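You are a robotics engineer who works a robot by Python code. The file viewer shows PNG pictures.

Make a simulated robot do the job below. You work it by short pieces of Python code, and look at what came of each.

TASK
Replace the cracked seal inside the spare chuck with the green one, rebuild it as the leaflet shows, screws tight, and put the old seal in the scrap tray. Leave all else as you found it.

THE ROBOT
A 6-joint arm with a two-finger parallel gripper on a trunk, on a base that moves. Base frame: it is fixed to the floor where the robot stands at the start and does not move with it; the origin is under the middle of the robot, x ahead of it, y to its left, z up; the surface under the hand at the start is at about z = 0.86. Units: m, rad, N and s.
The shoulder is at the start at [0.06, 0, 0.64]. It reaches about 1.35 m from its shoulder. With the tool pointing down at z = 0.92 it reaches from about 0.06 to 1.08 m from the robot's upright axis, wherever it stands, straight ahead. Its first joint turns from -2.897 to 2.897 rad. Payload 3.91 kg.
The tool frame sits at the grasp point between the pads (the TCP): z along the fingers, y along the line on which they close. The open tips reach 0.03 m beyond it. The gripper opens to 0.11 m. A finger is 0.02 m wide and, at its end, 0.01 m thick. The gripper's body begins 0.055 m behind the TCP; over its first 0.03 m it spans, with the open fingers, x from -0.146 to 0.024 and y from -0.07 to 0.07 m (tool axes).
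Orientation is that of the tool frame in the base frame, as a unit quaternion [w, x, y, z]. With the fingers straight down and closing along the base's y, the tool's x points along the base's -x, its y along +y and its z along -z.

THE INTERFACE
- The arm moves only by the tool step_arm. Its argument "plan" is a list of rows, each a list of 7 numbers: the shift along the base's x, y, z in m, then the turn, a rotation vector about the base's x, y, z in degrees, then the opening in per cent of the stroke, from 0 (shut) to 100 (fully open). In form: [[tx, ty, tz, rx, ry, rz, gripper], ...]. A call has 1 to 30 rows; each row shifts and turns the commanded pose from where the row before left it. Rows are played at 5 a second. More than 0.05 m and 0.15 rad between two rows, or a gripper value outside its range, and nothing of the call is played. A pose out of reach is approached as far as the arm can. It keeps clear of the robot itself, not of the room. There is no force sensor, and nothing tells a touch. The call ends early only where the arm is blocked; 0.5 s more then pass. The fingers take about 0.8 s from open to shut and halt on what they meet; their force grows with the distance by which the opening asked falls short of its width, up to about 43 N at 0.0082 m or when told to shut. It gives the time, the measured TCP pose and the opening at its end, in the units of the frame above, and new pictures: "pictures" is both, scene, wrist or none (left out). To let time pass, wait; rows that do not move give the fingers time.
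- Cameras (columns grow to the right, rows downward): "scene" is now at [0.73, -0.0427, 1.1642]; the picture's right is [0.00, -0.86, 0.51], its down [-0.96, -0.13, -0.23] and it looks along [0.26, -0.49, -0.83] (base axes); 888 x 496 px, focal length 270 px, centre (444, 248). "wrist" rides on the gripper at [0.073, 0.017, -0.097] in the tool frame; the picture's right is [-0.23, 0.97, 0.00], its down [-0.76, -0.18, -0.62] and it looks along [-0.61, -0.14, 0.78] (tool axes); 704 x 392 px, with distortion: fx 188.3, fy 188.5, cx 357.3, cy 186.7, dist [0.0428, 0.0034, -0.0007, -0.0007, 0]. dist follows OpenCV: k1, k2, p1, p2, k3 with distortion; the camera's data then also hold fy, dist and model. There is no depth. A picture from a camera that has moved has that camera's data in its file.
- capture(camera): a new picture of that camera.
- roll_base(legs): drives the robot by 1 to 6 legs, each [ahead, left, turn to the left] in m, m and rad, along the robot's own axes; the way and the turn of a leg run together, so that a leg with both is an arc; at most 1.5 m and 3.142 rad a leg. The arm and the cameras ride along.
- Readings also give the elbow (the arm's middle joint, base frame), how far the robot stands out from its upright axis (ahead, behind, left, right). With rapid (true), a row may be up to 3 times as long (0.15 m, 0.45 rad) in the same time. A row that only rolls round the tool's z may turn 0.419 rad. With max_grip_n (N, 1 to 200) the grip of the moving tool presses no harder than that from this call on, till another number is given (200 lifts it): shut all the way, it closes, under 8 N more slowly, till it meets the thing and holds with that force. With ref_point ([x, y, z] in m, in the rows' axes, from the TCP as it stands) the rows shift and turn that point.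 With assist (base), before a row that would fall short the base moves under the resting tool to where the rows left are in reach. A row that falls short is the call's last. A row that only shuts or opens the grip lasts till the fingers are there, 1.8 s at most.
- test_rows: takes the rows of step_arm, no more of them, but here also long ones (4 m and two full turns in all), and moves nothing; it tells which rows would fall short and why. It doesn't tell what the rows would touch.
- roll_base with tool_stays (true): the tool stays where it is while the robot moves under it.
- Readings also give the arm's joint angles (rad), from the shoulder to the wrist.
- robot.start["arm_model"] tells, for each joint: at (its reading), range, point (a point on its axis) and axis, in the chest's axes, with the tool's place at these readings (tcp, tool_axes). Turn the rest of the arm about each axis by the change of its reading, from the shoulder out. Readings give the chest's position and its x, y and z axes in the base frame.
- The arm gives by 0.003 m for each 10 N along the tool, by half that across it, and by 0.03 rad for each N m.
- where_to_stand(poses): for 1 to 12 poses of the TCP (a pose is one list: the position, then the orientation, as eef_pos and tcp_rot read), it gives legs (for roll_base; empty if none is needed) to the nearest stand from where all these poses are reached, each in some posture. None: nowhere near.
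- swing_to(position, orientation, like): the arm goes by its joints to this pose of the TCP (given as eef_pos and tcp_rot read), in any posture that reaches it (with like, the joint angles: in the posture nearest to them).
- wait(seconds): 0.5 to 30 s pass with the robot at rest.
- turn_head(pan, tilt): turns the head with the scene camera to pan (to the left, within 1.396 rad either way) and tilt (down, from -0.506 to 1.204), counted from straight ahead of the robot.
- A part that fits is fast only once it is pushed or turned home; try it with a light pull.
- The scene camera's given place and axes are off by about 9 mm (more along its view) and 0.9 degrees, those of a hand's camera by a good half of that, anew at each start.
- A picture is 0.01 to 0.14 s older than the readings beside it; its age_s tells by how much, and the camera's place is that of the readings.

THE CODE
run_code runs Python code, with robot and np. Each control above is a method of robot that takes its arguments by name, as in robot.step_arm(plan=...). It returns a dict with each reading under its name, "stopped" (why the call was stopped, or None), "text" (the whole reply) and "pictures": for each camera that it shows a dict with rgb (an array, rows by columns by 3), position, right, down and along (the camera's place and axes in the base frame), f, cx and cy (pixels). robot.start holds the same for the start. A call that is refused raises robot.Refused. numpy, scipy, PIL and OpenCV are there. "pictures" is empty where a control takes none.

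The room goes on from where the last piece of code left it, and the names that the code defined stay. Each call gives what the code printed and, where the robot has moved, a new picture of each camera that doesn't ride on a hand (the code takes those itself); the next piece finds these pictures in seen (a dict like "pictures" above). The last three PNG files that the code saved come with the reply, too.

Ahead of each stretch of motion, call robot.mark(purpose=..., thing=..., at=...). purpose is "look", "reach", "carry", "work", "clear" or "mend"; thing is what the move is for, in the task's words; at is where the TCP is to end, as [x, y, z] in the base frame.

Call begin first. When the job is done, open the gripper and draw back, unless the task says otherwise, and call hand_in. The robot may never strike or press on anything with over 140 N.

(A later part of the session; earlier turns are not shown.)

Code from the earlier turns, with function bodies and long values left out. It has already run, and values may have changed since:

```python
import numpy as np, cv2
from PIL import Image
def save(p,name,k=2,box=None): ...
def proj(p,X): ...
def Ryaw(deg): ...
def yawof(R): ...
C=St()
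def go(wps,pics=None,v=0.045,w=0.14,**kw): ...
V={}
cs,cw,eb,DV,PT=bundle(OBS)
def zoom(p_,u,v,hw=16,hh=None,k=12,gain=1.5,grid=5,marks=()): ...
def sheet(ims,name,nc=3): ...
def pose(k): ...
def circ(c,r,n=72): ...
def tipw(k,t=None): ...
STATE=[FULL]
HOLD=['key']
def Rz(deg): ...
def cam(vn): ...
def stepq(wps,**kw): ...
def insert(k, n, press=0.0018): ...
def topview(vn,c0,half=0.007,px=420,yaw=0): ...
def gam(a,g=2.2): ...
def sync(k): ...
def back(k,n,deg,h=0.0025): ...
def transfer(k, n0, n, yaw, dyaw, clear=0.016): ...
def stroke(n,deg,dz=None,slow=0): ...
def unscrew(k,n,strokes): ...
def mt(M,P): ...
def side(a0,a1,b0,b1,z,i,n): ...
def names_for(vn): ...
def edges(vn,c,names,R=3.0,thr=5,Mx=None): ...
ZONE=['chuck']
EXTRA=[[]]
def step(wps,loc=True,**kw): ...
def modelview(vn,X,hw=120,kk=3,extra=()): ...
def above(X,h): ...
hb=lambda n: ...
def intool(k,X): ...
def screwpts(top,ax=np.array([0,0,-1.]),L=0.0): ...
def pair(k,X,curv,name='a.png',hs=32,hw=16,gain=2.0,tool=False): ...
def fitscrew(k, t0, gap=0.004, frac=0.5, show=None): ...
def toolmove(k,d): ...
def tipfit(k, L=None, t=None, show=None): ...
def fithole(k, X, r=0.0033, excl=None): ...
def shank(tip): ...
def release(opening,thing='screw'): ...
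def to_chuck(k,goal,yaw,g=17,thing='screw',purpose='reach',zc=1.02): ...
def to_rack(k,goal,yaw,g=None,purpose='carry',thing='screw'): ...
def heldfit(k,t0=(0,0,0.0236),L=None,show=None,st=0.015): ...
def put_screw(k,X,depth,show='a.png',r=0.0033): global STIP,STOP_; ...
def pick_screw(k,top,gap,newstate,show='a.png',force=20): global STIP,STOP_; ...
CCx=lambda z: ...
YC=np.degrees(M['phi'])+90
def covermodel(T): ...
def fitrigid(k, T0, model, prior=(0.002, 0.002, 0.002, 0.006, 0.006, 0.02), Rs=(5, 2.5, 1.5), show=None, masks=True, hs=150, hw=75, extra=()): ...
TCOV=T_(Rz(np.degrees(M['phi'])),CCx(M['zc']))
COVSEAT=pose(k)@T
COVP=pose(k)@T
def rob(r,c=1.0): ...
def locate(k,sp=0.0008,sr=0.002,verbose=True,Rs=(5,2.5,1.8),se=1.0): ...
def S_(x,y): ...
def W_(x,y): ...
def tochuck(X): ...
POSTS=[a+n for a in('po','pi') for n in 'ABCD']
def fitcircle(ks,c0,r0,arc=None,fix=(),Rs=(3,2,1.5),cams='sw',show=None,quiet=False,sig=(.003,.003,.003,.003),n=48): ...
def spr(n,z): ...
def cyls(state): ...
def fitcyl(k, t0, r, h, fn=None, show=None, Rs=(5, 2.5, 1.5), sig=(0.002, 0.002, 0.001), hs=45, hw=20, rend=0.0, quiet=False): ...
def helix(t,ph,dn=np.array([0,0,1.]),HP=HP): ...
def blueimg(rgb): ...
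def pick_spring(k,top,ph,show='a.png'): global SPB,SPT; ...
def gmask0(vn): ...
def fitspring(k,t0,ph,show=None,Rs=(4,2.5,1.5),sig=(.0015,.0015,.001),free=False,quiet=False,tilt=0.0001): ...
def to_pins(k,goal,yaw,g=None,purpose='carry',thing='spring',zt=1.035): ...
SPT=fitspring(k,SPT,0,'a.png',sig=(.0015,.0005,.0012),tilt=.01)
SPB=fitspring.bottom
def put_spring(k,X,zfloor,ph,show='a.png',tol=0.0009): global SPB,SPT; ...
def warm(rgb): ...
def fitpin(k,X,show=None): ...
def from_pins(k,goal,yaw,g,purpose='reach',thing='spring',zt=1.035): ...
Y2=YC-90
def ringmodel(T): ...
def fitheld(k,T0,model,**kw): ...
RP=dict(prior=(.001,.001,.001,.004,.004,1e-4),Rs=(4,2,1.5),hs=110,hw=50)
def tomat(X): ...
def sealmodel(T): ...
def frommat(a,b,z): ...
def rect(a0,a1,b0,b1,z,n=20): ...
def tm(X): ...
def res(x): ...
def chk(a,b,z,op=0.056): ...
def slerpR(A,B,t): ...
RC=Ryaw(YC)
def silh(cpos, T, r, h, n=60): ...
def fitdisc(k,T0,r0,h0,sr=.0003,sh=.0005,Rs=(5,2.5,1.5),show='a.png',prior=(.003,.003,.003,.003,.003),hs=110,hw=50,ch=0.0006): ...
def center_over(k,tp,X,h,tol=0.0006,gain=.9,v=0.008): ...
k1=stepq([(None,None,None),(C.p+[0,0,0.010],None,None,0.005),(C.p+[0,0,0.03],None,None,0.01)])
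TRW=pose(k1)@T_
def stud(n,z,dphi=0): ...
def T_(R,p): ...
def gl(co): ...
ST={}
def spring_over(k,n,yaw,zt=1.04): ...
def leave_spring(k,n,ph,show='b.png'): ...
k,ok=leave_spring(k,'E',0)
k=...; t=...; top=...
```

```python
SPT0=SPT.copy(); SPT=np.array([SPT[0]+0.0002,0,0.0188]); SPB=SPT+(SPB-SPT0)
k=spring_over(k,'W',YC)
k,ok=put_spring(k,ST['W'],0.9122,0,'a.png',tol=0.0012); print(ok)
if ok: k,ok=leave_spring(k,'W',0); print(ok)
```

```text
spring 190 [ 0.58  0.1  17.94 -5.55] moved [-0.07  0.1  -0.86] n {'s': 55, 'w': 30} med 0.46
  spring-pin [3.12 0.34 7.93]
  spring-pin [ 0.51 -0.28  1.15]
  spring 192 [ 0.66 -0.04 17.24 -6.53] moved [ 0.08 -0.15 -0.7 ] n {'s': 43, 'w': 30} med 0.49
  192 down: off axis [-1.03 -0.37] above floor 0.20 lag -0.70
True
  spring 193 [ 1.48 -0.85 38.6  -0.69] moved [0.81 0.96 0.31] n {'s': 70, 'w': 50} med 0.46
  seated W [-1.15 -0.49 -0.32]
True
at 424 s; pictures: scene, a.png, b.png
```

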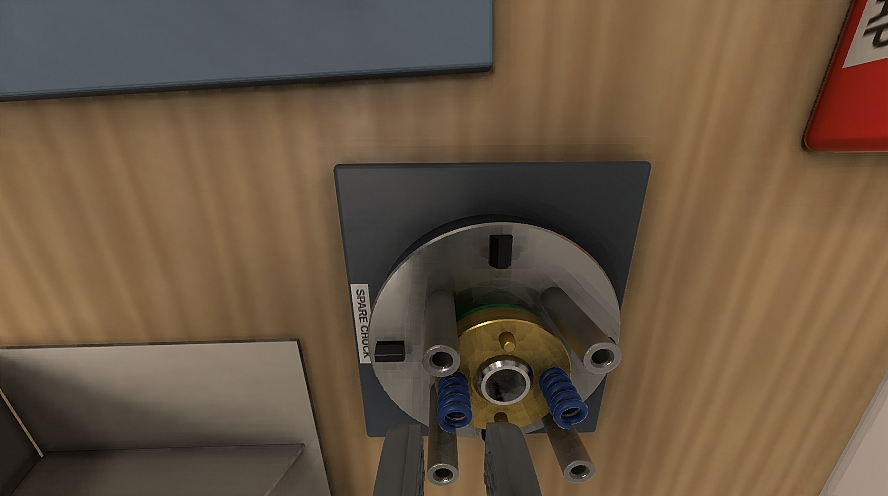

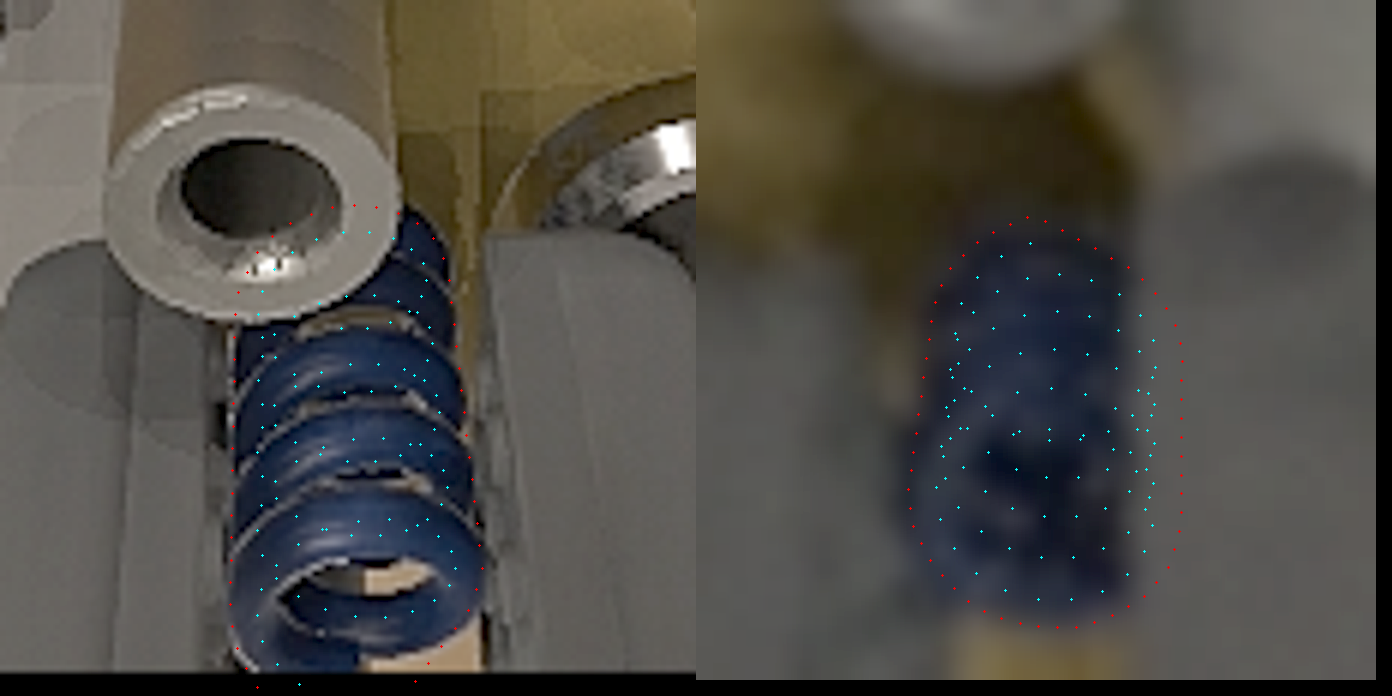

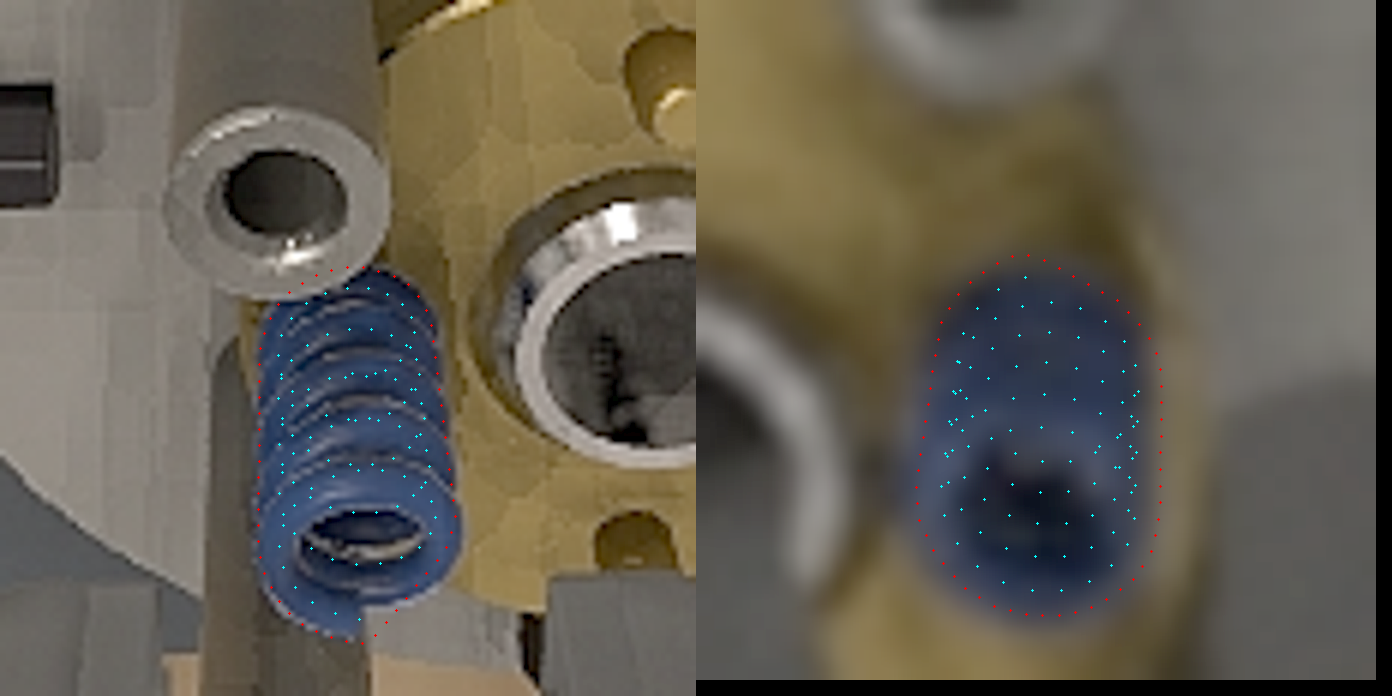

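```python
PH=-np.pi/2
top=np.array([*PT['p2'][:2],0.8885])
k=to_pins(k,above(top,0.004),Y2,16,purpose='reach',thing='spring')
t=fitspring(k,intool(k,top),PH,None,Rs=(6,4,2.5,1.5),sig=(.002,.002,.001)); top=tipw(k,t); print(top)
k=pick_spring(k,top,PH,'a.png')
```

```text
spring 194 [-0.88 -0.11 32.32  0.  ] moved [-0.71 -0.02 -0.02] n {'s': 87, 'w': 50} med 0.47
[0.97552717 0.30148679 0.88851076]
  spring 194 [-0.88 -0.11 32.31  0.  ] moved [-0. -0. -0.] n {'s': 87, 'w': 50} med 0.47
  spring 195 [ 0.51  0.94 19.03 -0.  ] moved [ 0.77 -0.41 -0.8 ] n {'s': 68, 'w': 31} med 0.58
t 431.2 pos [0.9741, 0.2983, 0.9086] err [-1.6 -3.2  1.1] yaw -17.36 zax [-0.0023 -0.0017 -1.    ] open 0.0116 q [-0.26, 0.089, 0.0, 1.766, -0.003, 1.283, 0.15] stopped None
  spring 196 [ 1.07  0.14 19.5  -3.42] moved [0.56 0.14 0.47] n {'s': 66, 'w': 30} med 0.58
  196 lifted; open 0.0116
at 432 s; pictures: scene, a.png
```

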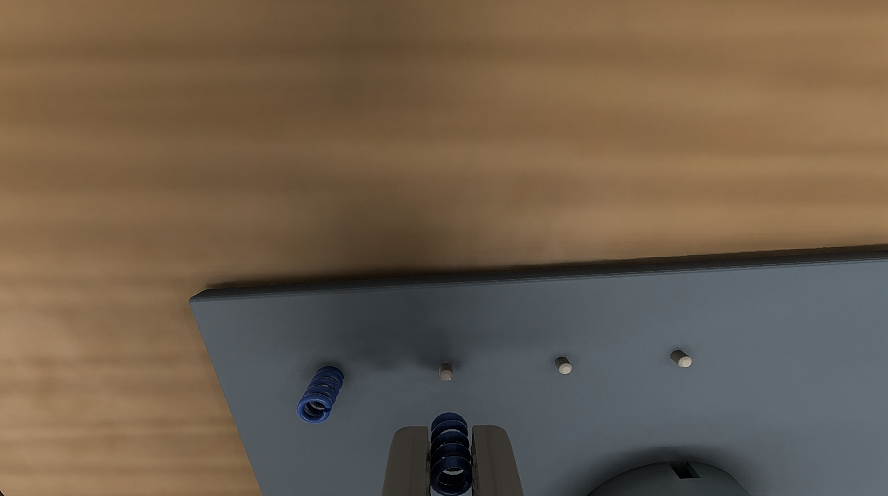

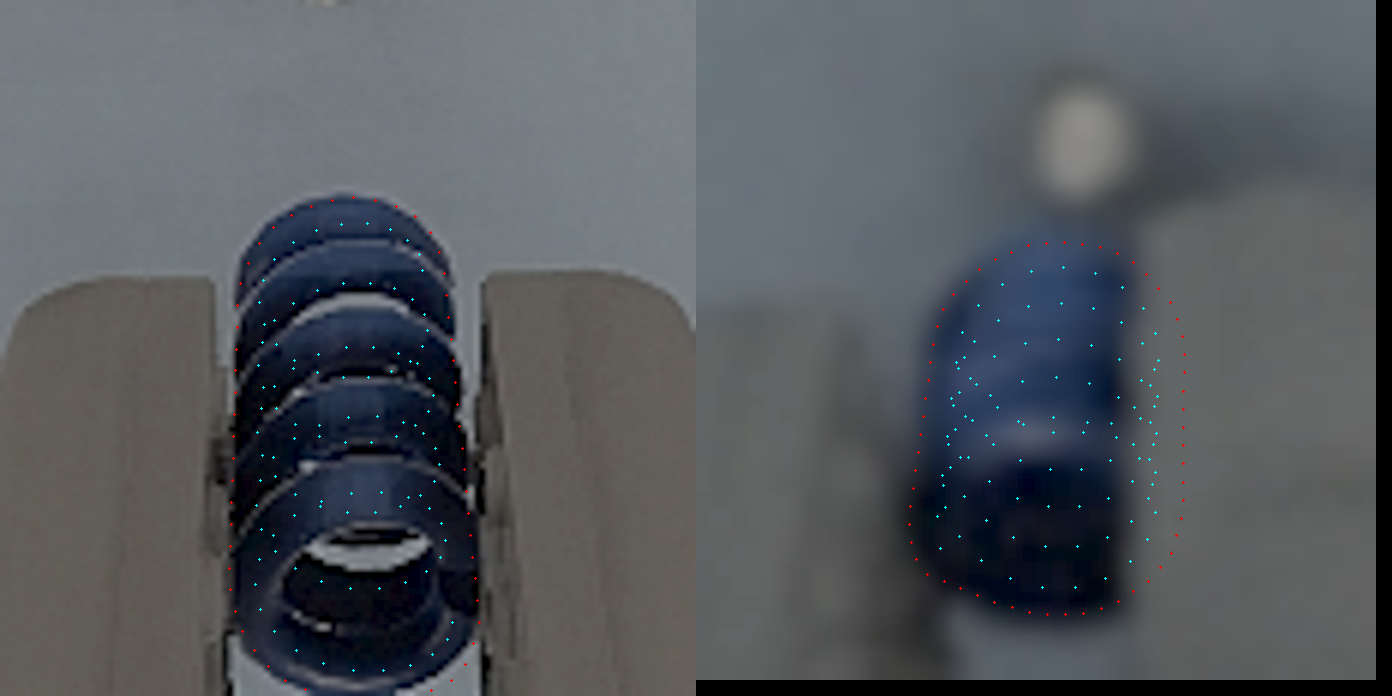

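```python
k=spring_over(k,'N',Y2)
pair(k,ST['N'],[np.vstack([circ(ST[n],0.002,12) for n in 'NS']),np.vstack([circ(ST[n]-[0,0,.005],0.003,12) for n in 'NS']),np.vstack(ringmodel(TRW))],'b.png',70,35,1.5)
SPT=fitspring(k,SPT,PH,None,sig=(.001,.0005,.001),tilt=.01); SPB=fitspring.bottom; print(np.round((tipw(k,SPB)-ST['N'])*1000,2))
```

```text
spring 197 [ 1.09  0.19 19.43 -2.1 ] moved [ 0.03  0.06 -0.07] n {'s': 67, 'w': 30} med 0.40
[0.14 0.13 4.83]
at 437 s; pictures: scene, b.png
```

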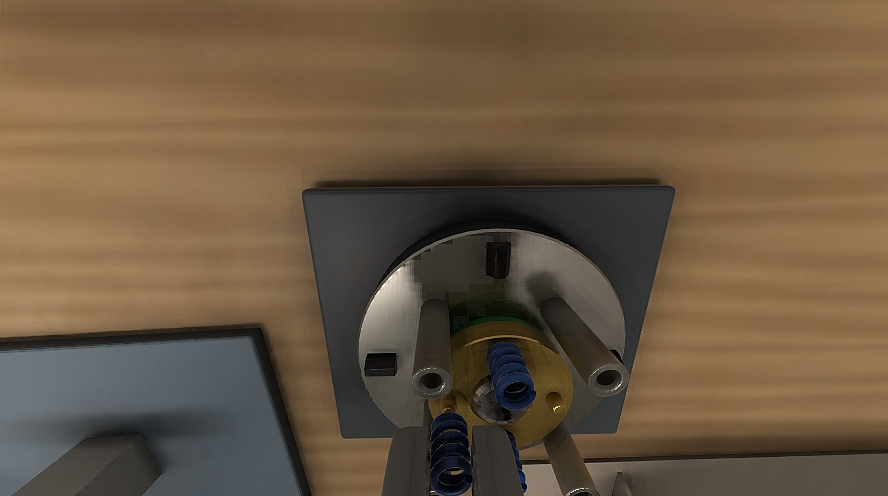

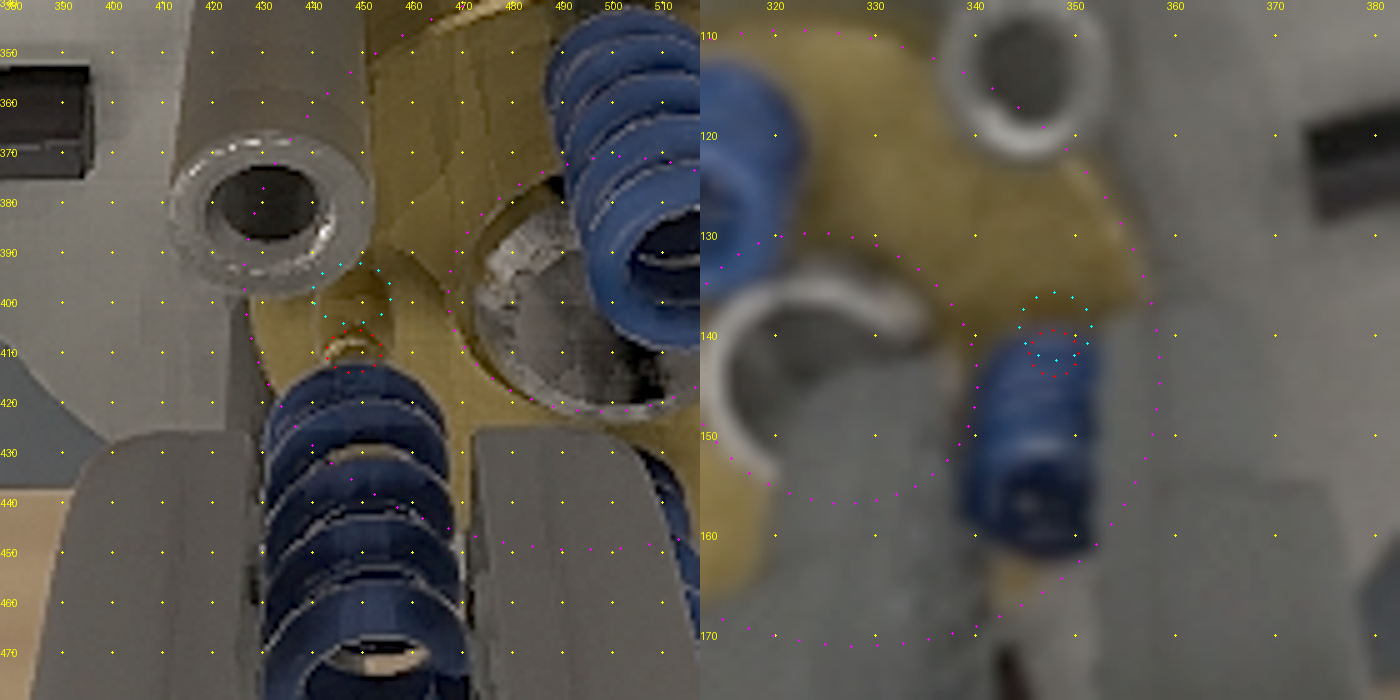

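```python
Tq=fitrigid(k,np.linalg.inv(pose(k))@TRW,ringmodel,**RP); dR=(pose(k)@Tq)[:3,3]-TRW[:3,3]; print(np.round(dR*1000,2))
c=cam('s'+k)
sheet([zoom(V['s'+k],*proj(c,ST[n]),20,20,16,1.6,5,[proj(c,circ(ST[n],0.0018,16)),proj(c,circ(ST[n]+dR*[1,1,0],0.0018,16))]) for n in 'NS'],'a.png')
```

```text
fit 197 [-0.3 -0.3  0.1  4.2  4.4 -0. ] med 0.22 n 113 at [  1.38 -19.87  49.28]
[-0.38 -0.2   0.05]
at 437 s; pictures: a.png
```

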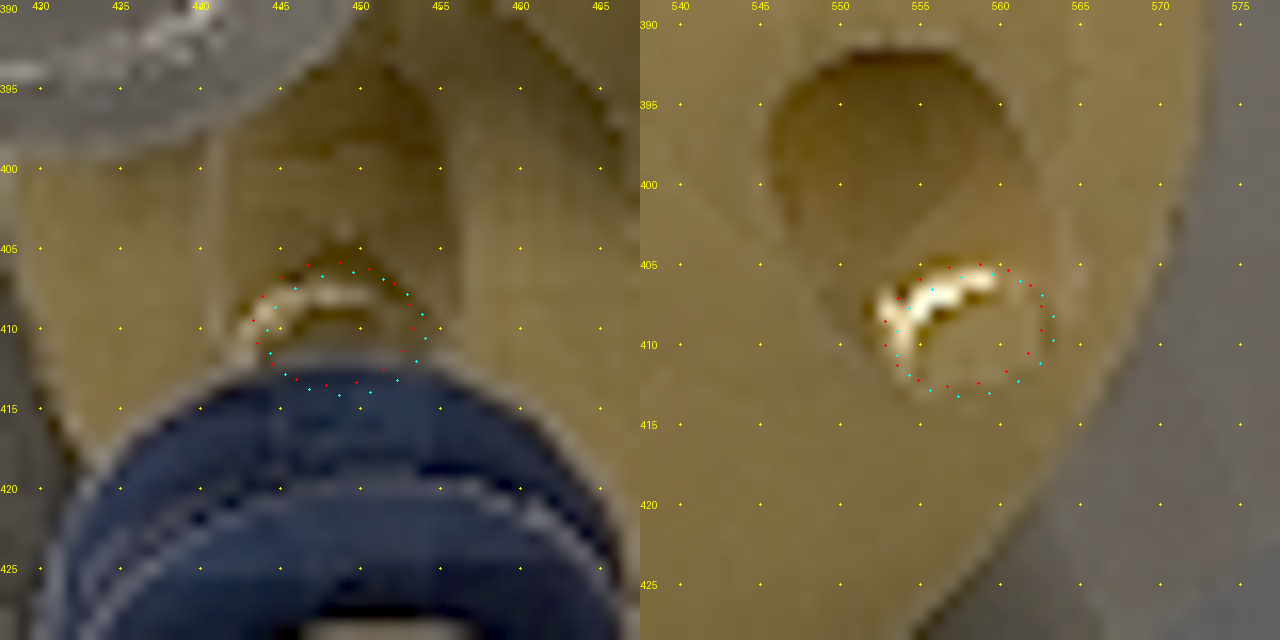

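```python
for n in 'NS': ST[n]=ST[n]+dR*[1,1,0]
ST['N']=ST['N']+Rz(-17.3)@[-0.0002,0,0]
k,ok=put_spring(k,ST['N'],0.9122,PH,'a.png',tol=0.0011); print(ok)
if ok: k,ok=leave_spring(k,'N',PH); print(ok)
if ok:
    top=np.array([*PT['p1'][:2],0.8885])
    k=to_pins(k,above(top,0.004),Y2,16,purpose='reach',thing='spring')
    t=fitspring(k,intool(k,top),PH,None,Rs=(6,4,2.5,1.5),sig=(.002,.002,.001)); top=tipw(k,t); print(top)
    k=pick_spring(k,top,PH,'c.png')
```

```text
spring 197 [ 1.09  0.19 19.43 -2.12] moved [ 0.  0. -0.] n {'s': 67, 'w': 30} med 0.40
  spring-pin [0.71 0.27 4.83]
  spring 198 [ 1.16  0.11 19.23  0.89] moved [ 0.07 -0.09 -0.2 ] n {'s': 51, 'w': 31} med 0.39
  198 down: off axis [ 0.3  -0.01] above floor 1.19 lag 0.79
True
  spring 199 [ 1.49 -0.26 40.47 16.75] moved [-0.29  0.46 -0.51] n {'s': 90, 'w': 50} med 0.44
  seated N [0.41 0.35 0.5 ]
True
  spring 200 [-0.35 -0.53 32.31  0.  ] moved [ 1.02 -0.45  0.06] n {'s': 86, 'w': 50} med 0.51
[0.98678919 0.35058896 0.88844521]
  spring 200 [-0.34 -0.52 32.31  0.  ] moved [ 0.    0.   -0.01] n {'s': 87, 'w': 50} med 0.51
  spring 201 [ 0.67 -0.77 19.29 -0.  ] moved [ 0.11  0.06 -0.27] n {'s': 68, 'w': 50} med 0.67
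t 446.6 pos [0.987, 0.3509, 0.9067] err [ 0.2  0.3 -0.8] yaw -17.38 zax [-0.0046 -0.0034 -1.    ] open 0.0117 q [-0.34, 0.101, 0.0, 1.754, -0.003, 1.288, 0.23] stopped None
  spring 202 [ 0.62  0.26 18.85 -1.81] moved [-0.05  0.26 -0.44] n {'s': 51, 'w': 29} med 0.50
  202 lifted; open 0.0117
at 448 s; pictures: scene, a.png, b.png, c.png
```

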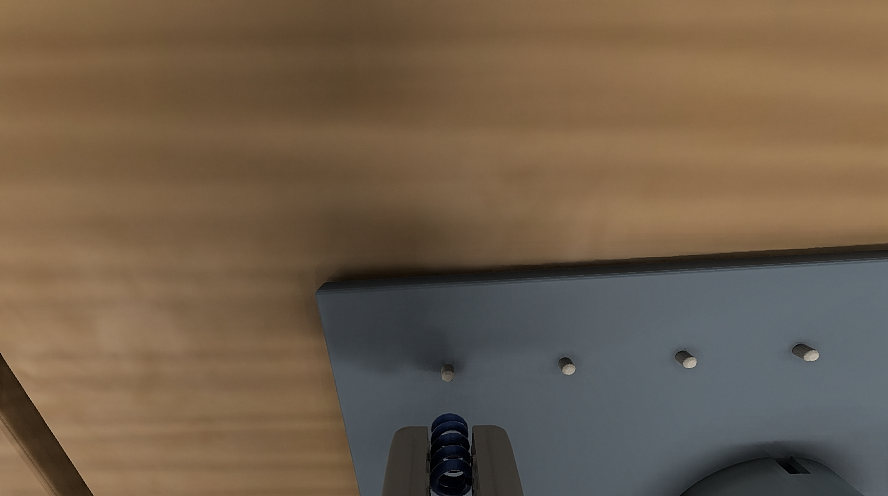

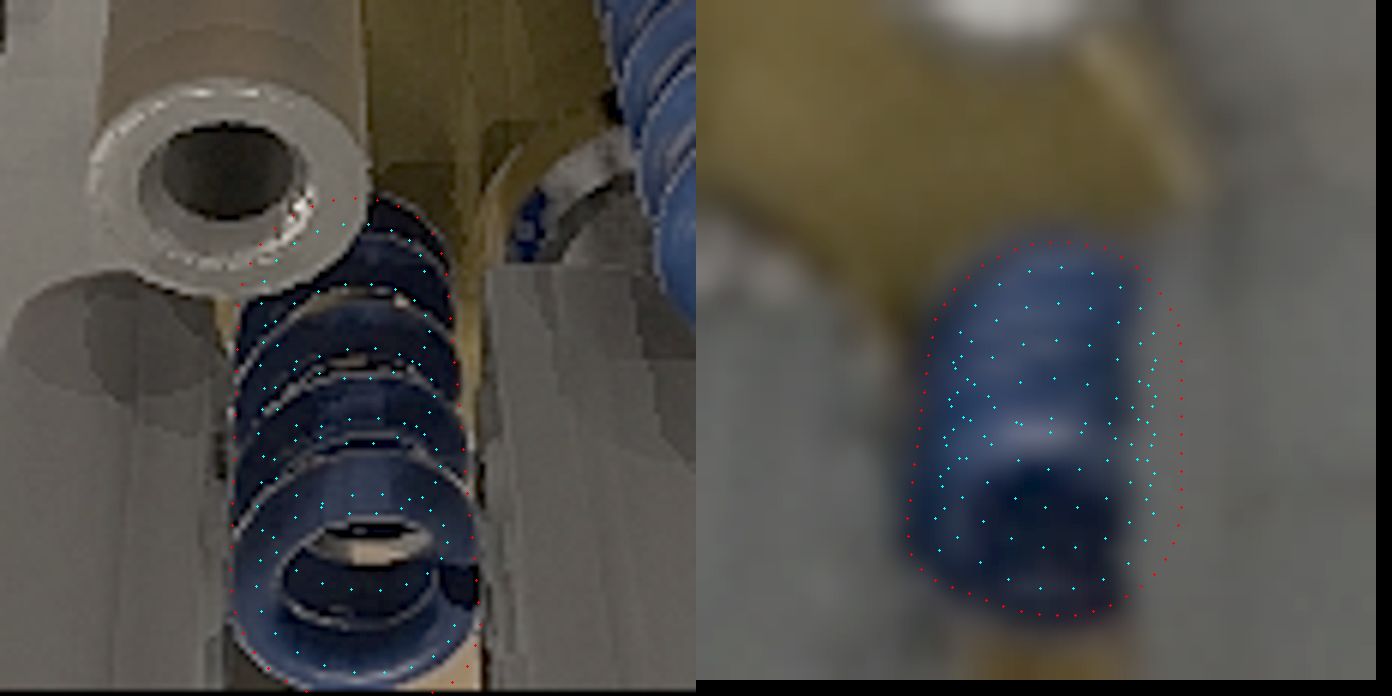

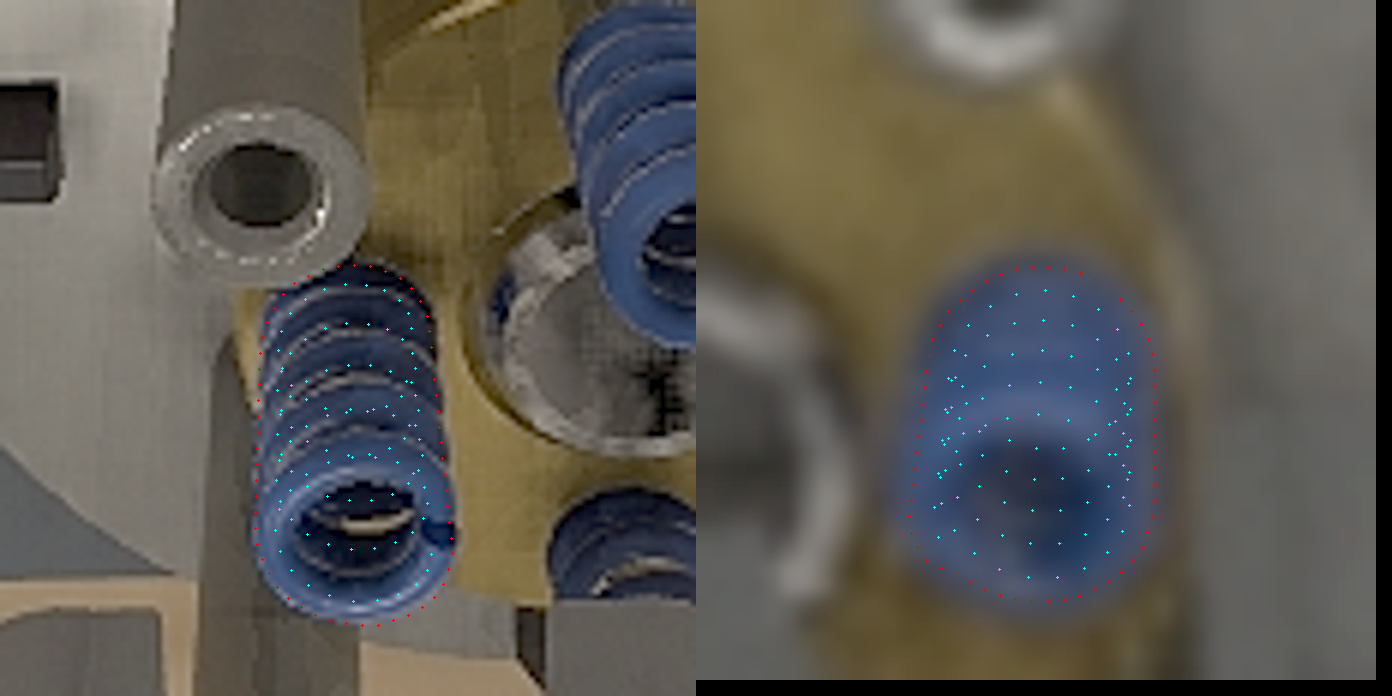

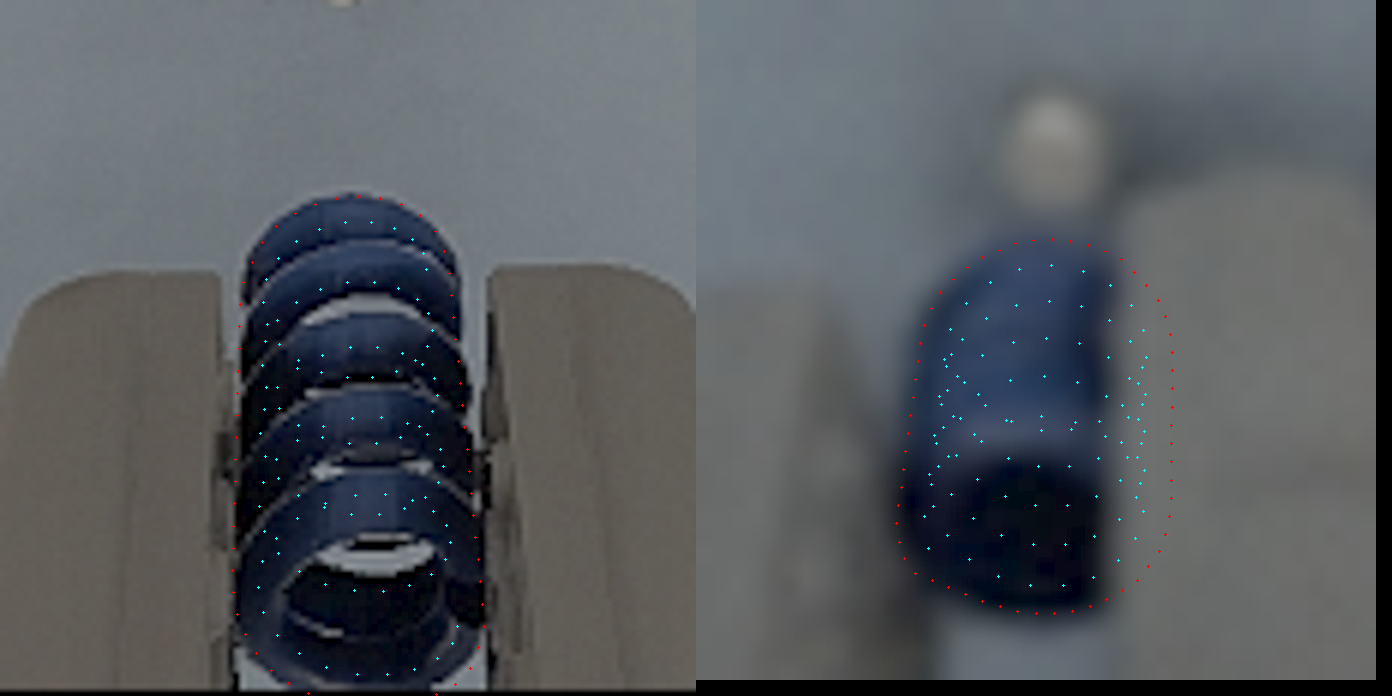

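```python
k=spring_over(k,'S',Y2)
c=cam('s'+k); zoom(V['s'+k],*proj(c,ST['S']),25,25,14,1.6,5,[proj(c,circ(ST['S'],0.0018,16))]).save('c.png')
k,ok=put_spring(k,ST['S'],0.9122,PH,'a.png',tol=0.0011); print(ok)
if ok: k,ok=leave_spring(k,'S',PH); print(ok)
```

```text
spring 203 [ 0.53  0.07 18.56 -5.05] moved [-0.09 -0.19 -0.29] n {'s': 60, 'w': 29} med 0.37
  spring-pin [-0.88 -0.91  8.61]
  spring-pin [ 0.43 -0.25  0.71]
  spring 205 [ 0.44  0.08 18.53 -6.52] moved [-0.09  0.01 -0.03] n {'s': 45, 'w': 29} med 0.43
  205 down: off axis [ 0.77 -0.22] above floor 0.63 lag 0.40
True
  spring 206 [-0.5   0.32 38.18  8.2 ] moved [-0.79 -0.26 -0.38] n {'s': 89, 'w': 50} med 0.52
  seated S [ 0.68 -0.48  0.37]
True
at 457 s; pictures: scene, c.png, a.png, b.png
```

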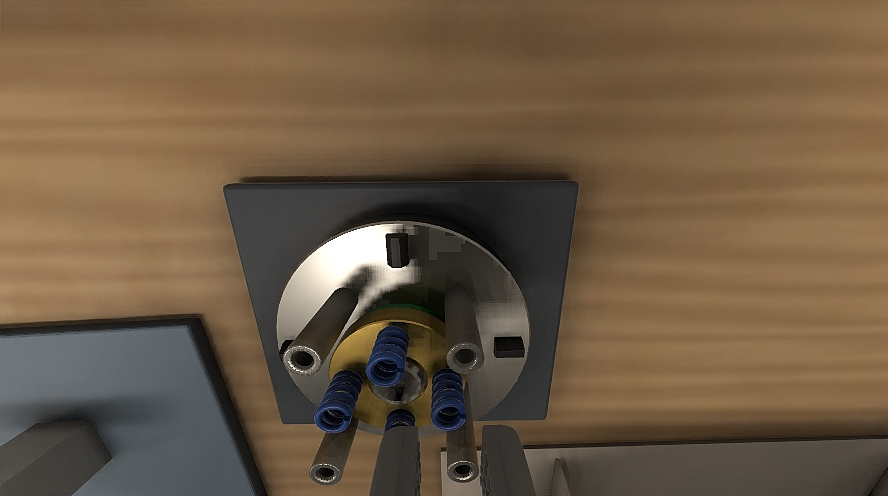

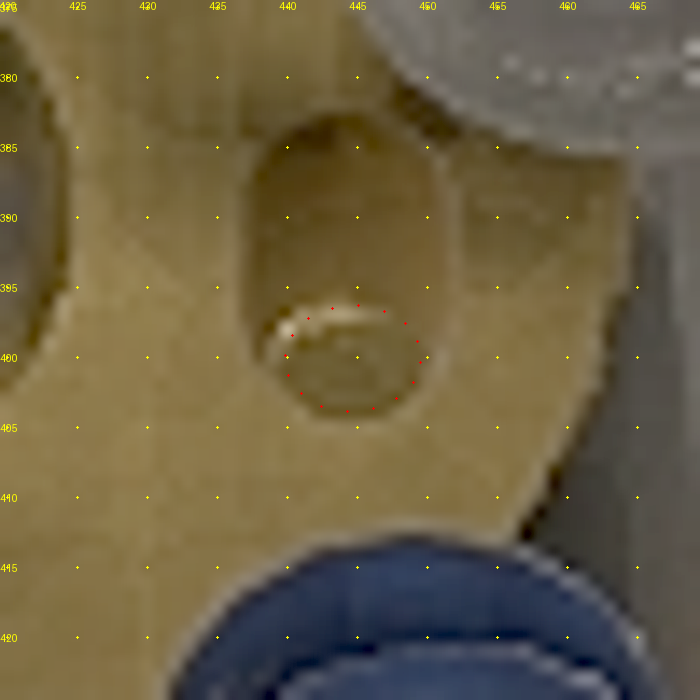

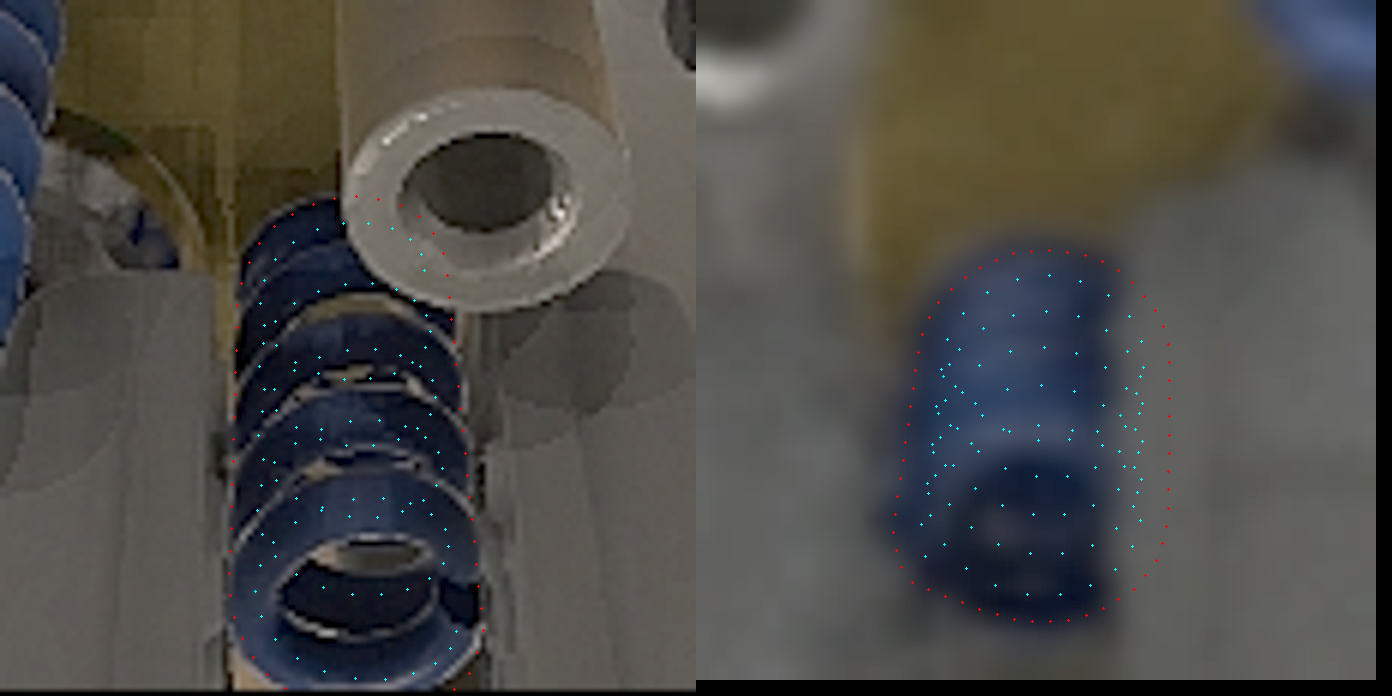

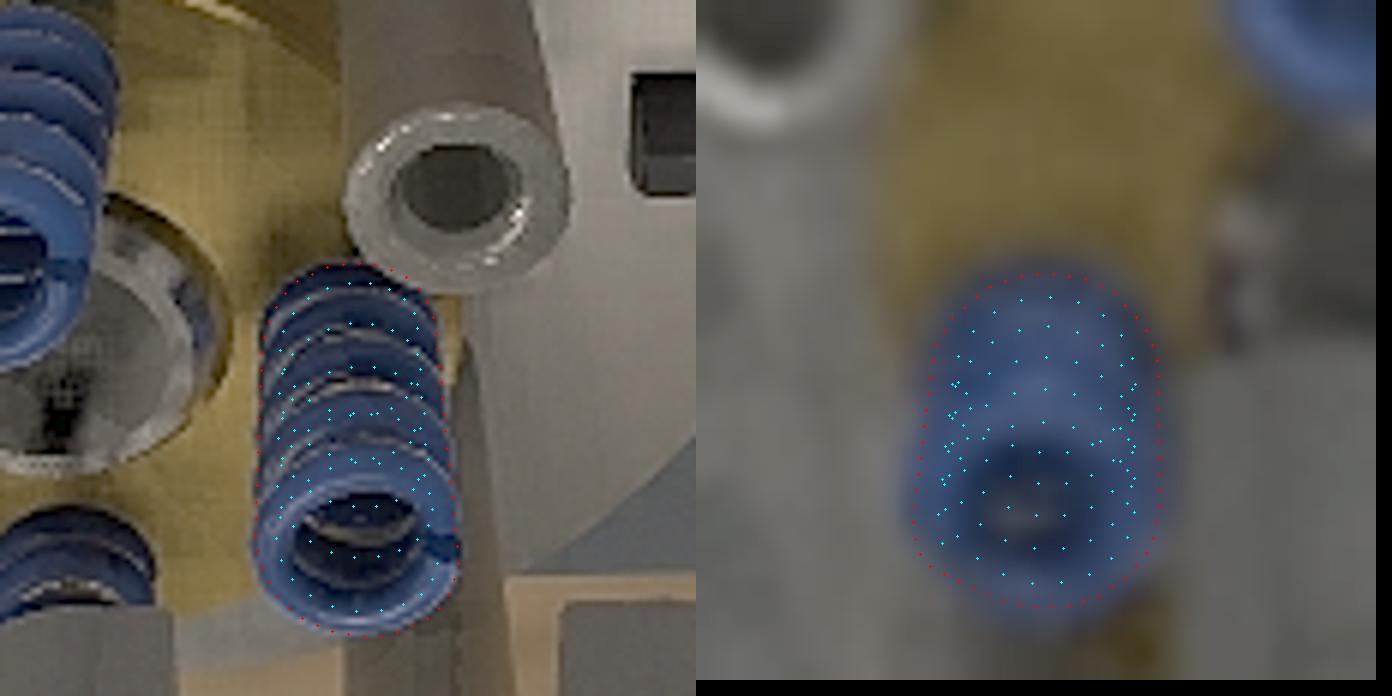

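```python
for n in 'EWN':
    X=np.array([*ST[n][:2],0.932]); t=fitspring(k,intool(k,X),PH,None,tilt=.01,quiet=True); print(n,np.round((tipw(k,t)-X)*1000,2))
print(np.round(COVP,4)); print(np.round(COVSEAT,4)); print(np.round(TCOV,4))
for vn in ['121','122','123','124','125','126','127']: print(vn,np.round(pose(vn)[:3,3],4),round(yawof(pose(vn)[:3,:3]),1),V['s'+vn]['held'],V['s'+vn]['open'])
sheet([Image.fromarray(V['s'+v_]['rgb']) for v_ in ['122','123','124','125']],'a.png',nc=2)
save(V['w'+k],'b.png',3,(230,40,480,230))
```

```text
E [0.2  0.29 0.6 ]
W [-0.68 -0.79  0.95]
N [0.56 0.1  0.55]
[[ 9.550e-01  2.965e-01  1.000e-04  8.365e-01]
 [-2.965e-01  9.550e-01  6.500e-03  2.212e-01]
 [ 1.900e-03 -6.200e-03  1.000e+00  9.197e-01]
 [ 0.000e+00  0.000e+00  0.000e+00  1.000e+00]]
[[ 9.554e-01  2.953e-01 -4.700e-03  8.821e-01]
 [-2.953e-01  9.554e-01  1.100e-03 -1.956e-01]
 [ 4.800e-03  4.000e-04  1.000e+00  9.418e-01]
 [ 0.000e+00  0.000e+00  0.000e+00  1.000e+00]]
[[ 0.9546  0.298   0.      0.8826]
 [-0.298   0.9546 -0.     -0.1954]
 [-0.      0.      1.      0.941 ]
 [ 0.      0.      0.      1.    ]]
121 [ 0.8811 -0.198   0.9859] 72.0 None 0.0499
122 [ 0.8818 -0.1951  0.9739] 72.7 None 0.0441
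123 [ 0.8821 -0.1952  0.9743] 72.7 None 0.0359
124 [ 0.882  -0.1942  0.9906] 72.7 None 0.0358
125 [0.8376 0.2231 0.9587] 72.8 None 0.0358
126 [0.8374 0.2231 0.9521] 72.8 None 0.0358
127 [ 0.8755 -0.2166  1.0131] 72.9 None 0.0196
at 457 s; pictures: a.png, b.png
```

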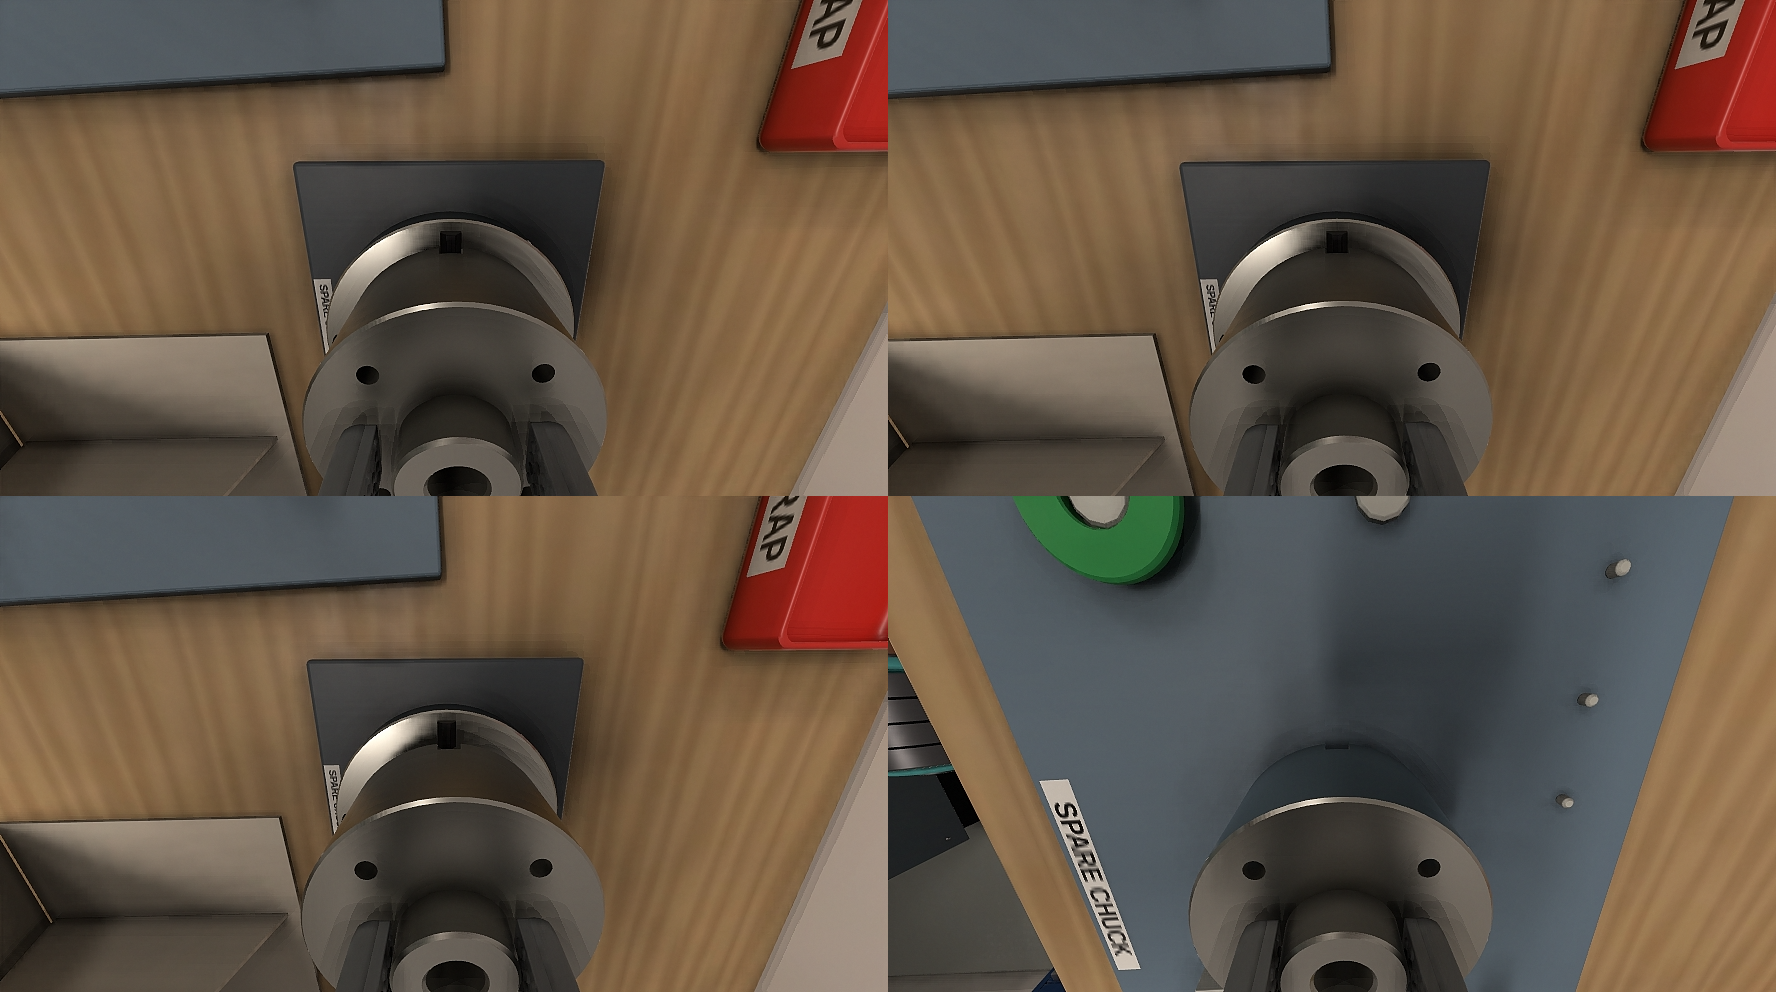

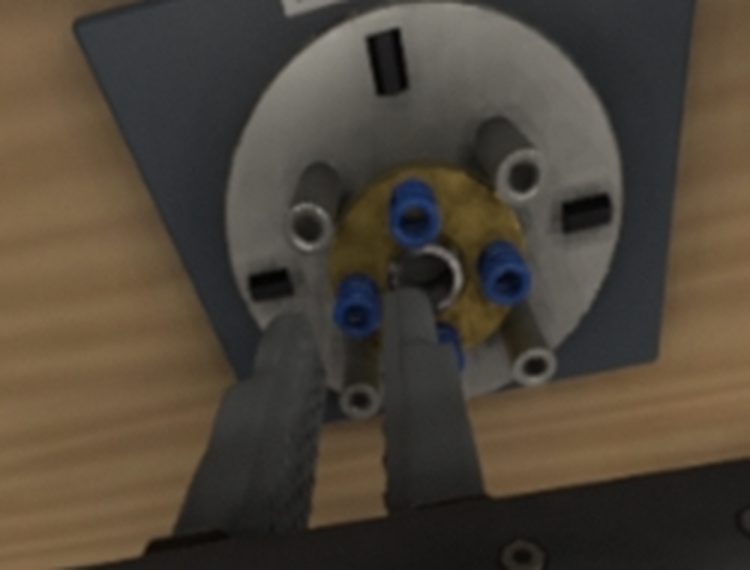

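```python
STATE[0]=('ring','springs'); sync(k); ZONE[0]='mat'; EXTRA[0]=[]
goal=COVP[:3,3]+[0,0,0.0325+0.013]; robot.mark(purpose='reach',thing='cover',at=(goal-[0,0,0.013]).tolist())
k=stepq([([0.882,-0.19,1.0],None,20),([0.895,-0.06,1.035],Ryaw(Y2+35),35),([0.875,0.11,1.035],Ryaw(YC-10),46),([0.84,0.205,1.005],RC,46),(goal+[0,0,0.016],None,46),(goal,None,46,0.008),(None,None,None),(None,None,None)])
TCv=fitrigid(k,np.linalg.inv(pose(k))@COVP,covermodel,show='a.png'); CW=pose(k)@TCv; print(np.round(CW,4))
```

```text
fit 207 [ 0.3  0.3 -0.1  6.7  1.9 -0.8] med 0.13 n 149 at [-2.56 -0.12 46.63]
[[ 9.548e-01  2.973e-01 -1.000e-04  8.368e-01]
 [-2.973e-01  9.548e-01 -5.000e-04  2.214e-01]
 [-0.000e+00  5.000e-04  1.000e+00  9.195e-01]
 [ 0.000e+00  0.000e+00  0.000e+00  1.000e+00]]
at 462 s; pictures: scene, a.png
```

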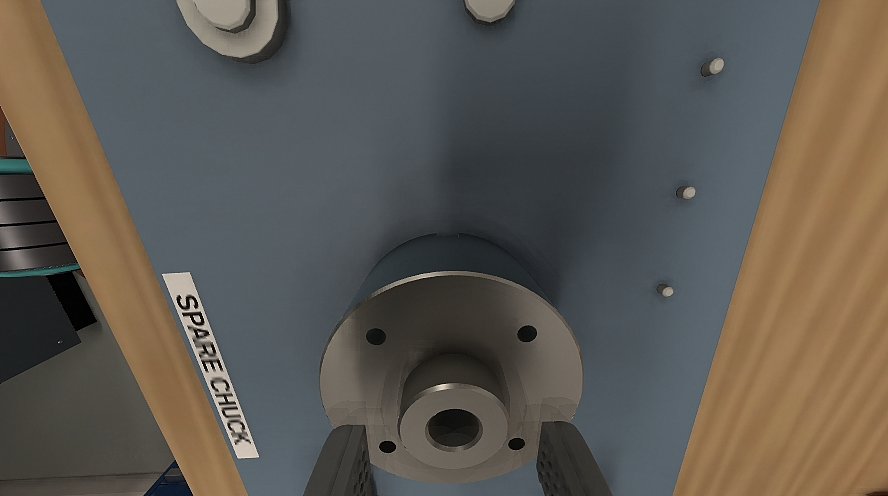

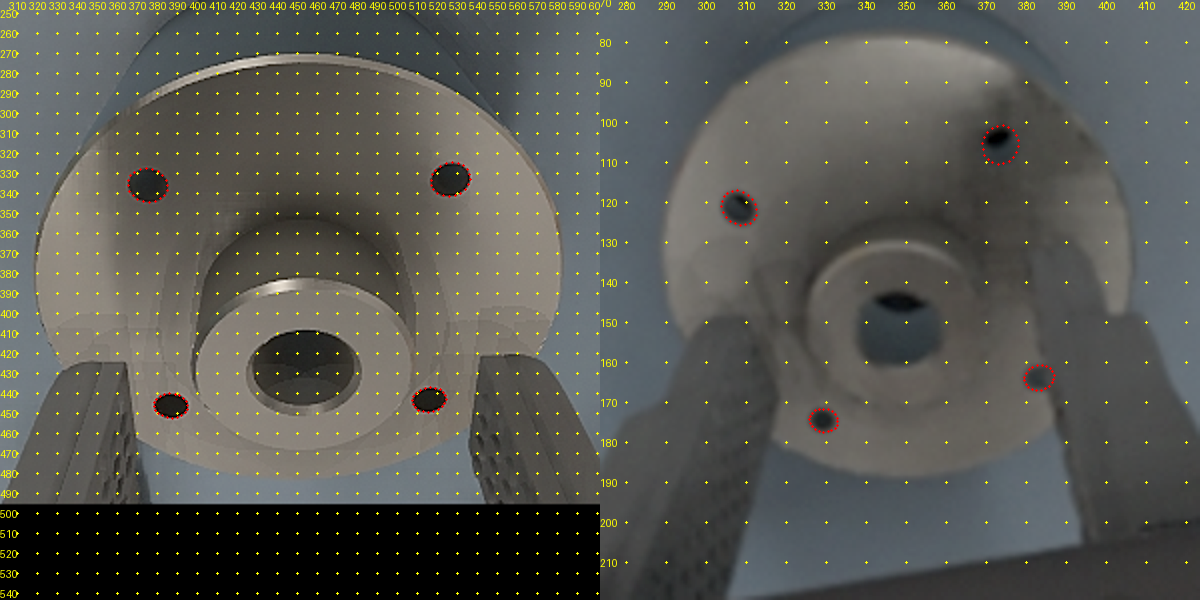

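```python
sync(k)
k=stepq([(toolmove(k,TCv[:3,3]-[0,0,0.0322]),None,41,0.007),(None,None,None),(None,None,None)])
TCv=fitrigid(k,np.linalg.inv(pose(k))@CW,covermodel); t=TCv[:3,3]
if abs(t[1])<0.0015 and abs(t[0])<0.002 and abs(t[2]-0.0325)<0.002:
    go([(None,None,0)],max_grip_n=200); HOLD[0]=None; sync(k)
    robot.mark(purpose='carry',thing='cover',at=[0.8824,-0.1954,0.974])
    k=stepq([(C.p+[0,0,0.006],None,None,0.003),(C.p+[0,0,0.024],None,None,0.009)])
    TCv[1,3]=0; TCv=fitrigid(k,TCv,covermodel,show='b.png'); print(C.last['opening']); print(np.round(TCv,4))
```

```text
fit 208 [-0.1 -0.4 -0.1 -0.4  1.3 -0.9] med 0.15 n 99 at [ 0.91 -0.43 31.91]
t 463.6 pos [0.8358, 0.2217, 0.9513] err [-1.   0.1 -0.4] yaw 72.43 zax [-9.0e-04 -5.6e-03 -1.0e+00] open 0.0355 q [-0.075, -0.113, 0.0, 1.908, -0.005, 1.346, -1.602] stopped None
  fit 209 [-0.  -0.1  0.3 -6.6 -1.6  1.5] med 0.17 n 85 at [9.700e-01 1.000e-02 3.159e+01]
0.0355
[[-4.30e-03 -1.00e+00 -4.00e-04  1.00e-03]
 [-1.00e+00  4.30e-03 -6.00e-04  0.00e+00]
 [ 6.00e-04  4.00e-04 -1.00e+00  3.16e-02]
 [ 0.00e+00  0.00e+00  0.00e+00  1.00e+00]]
at 465 s; pictures: scene, b.png
```

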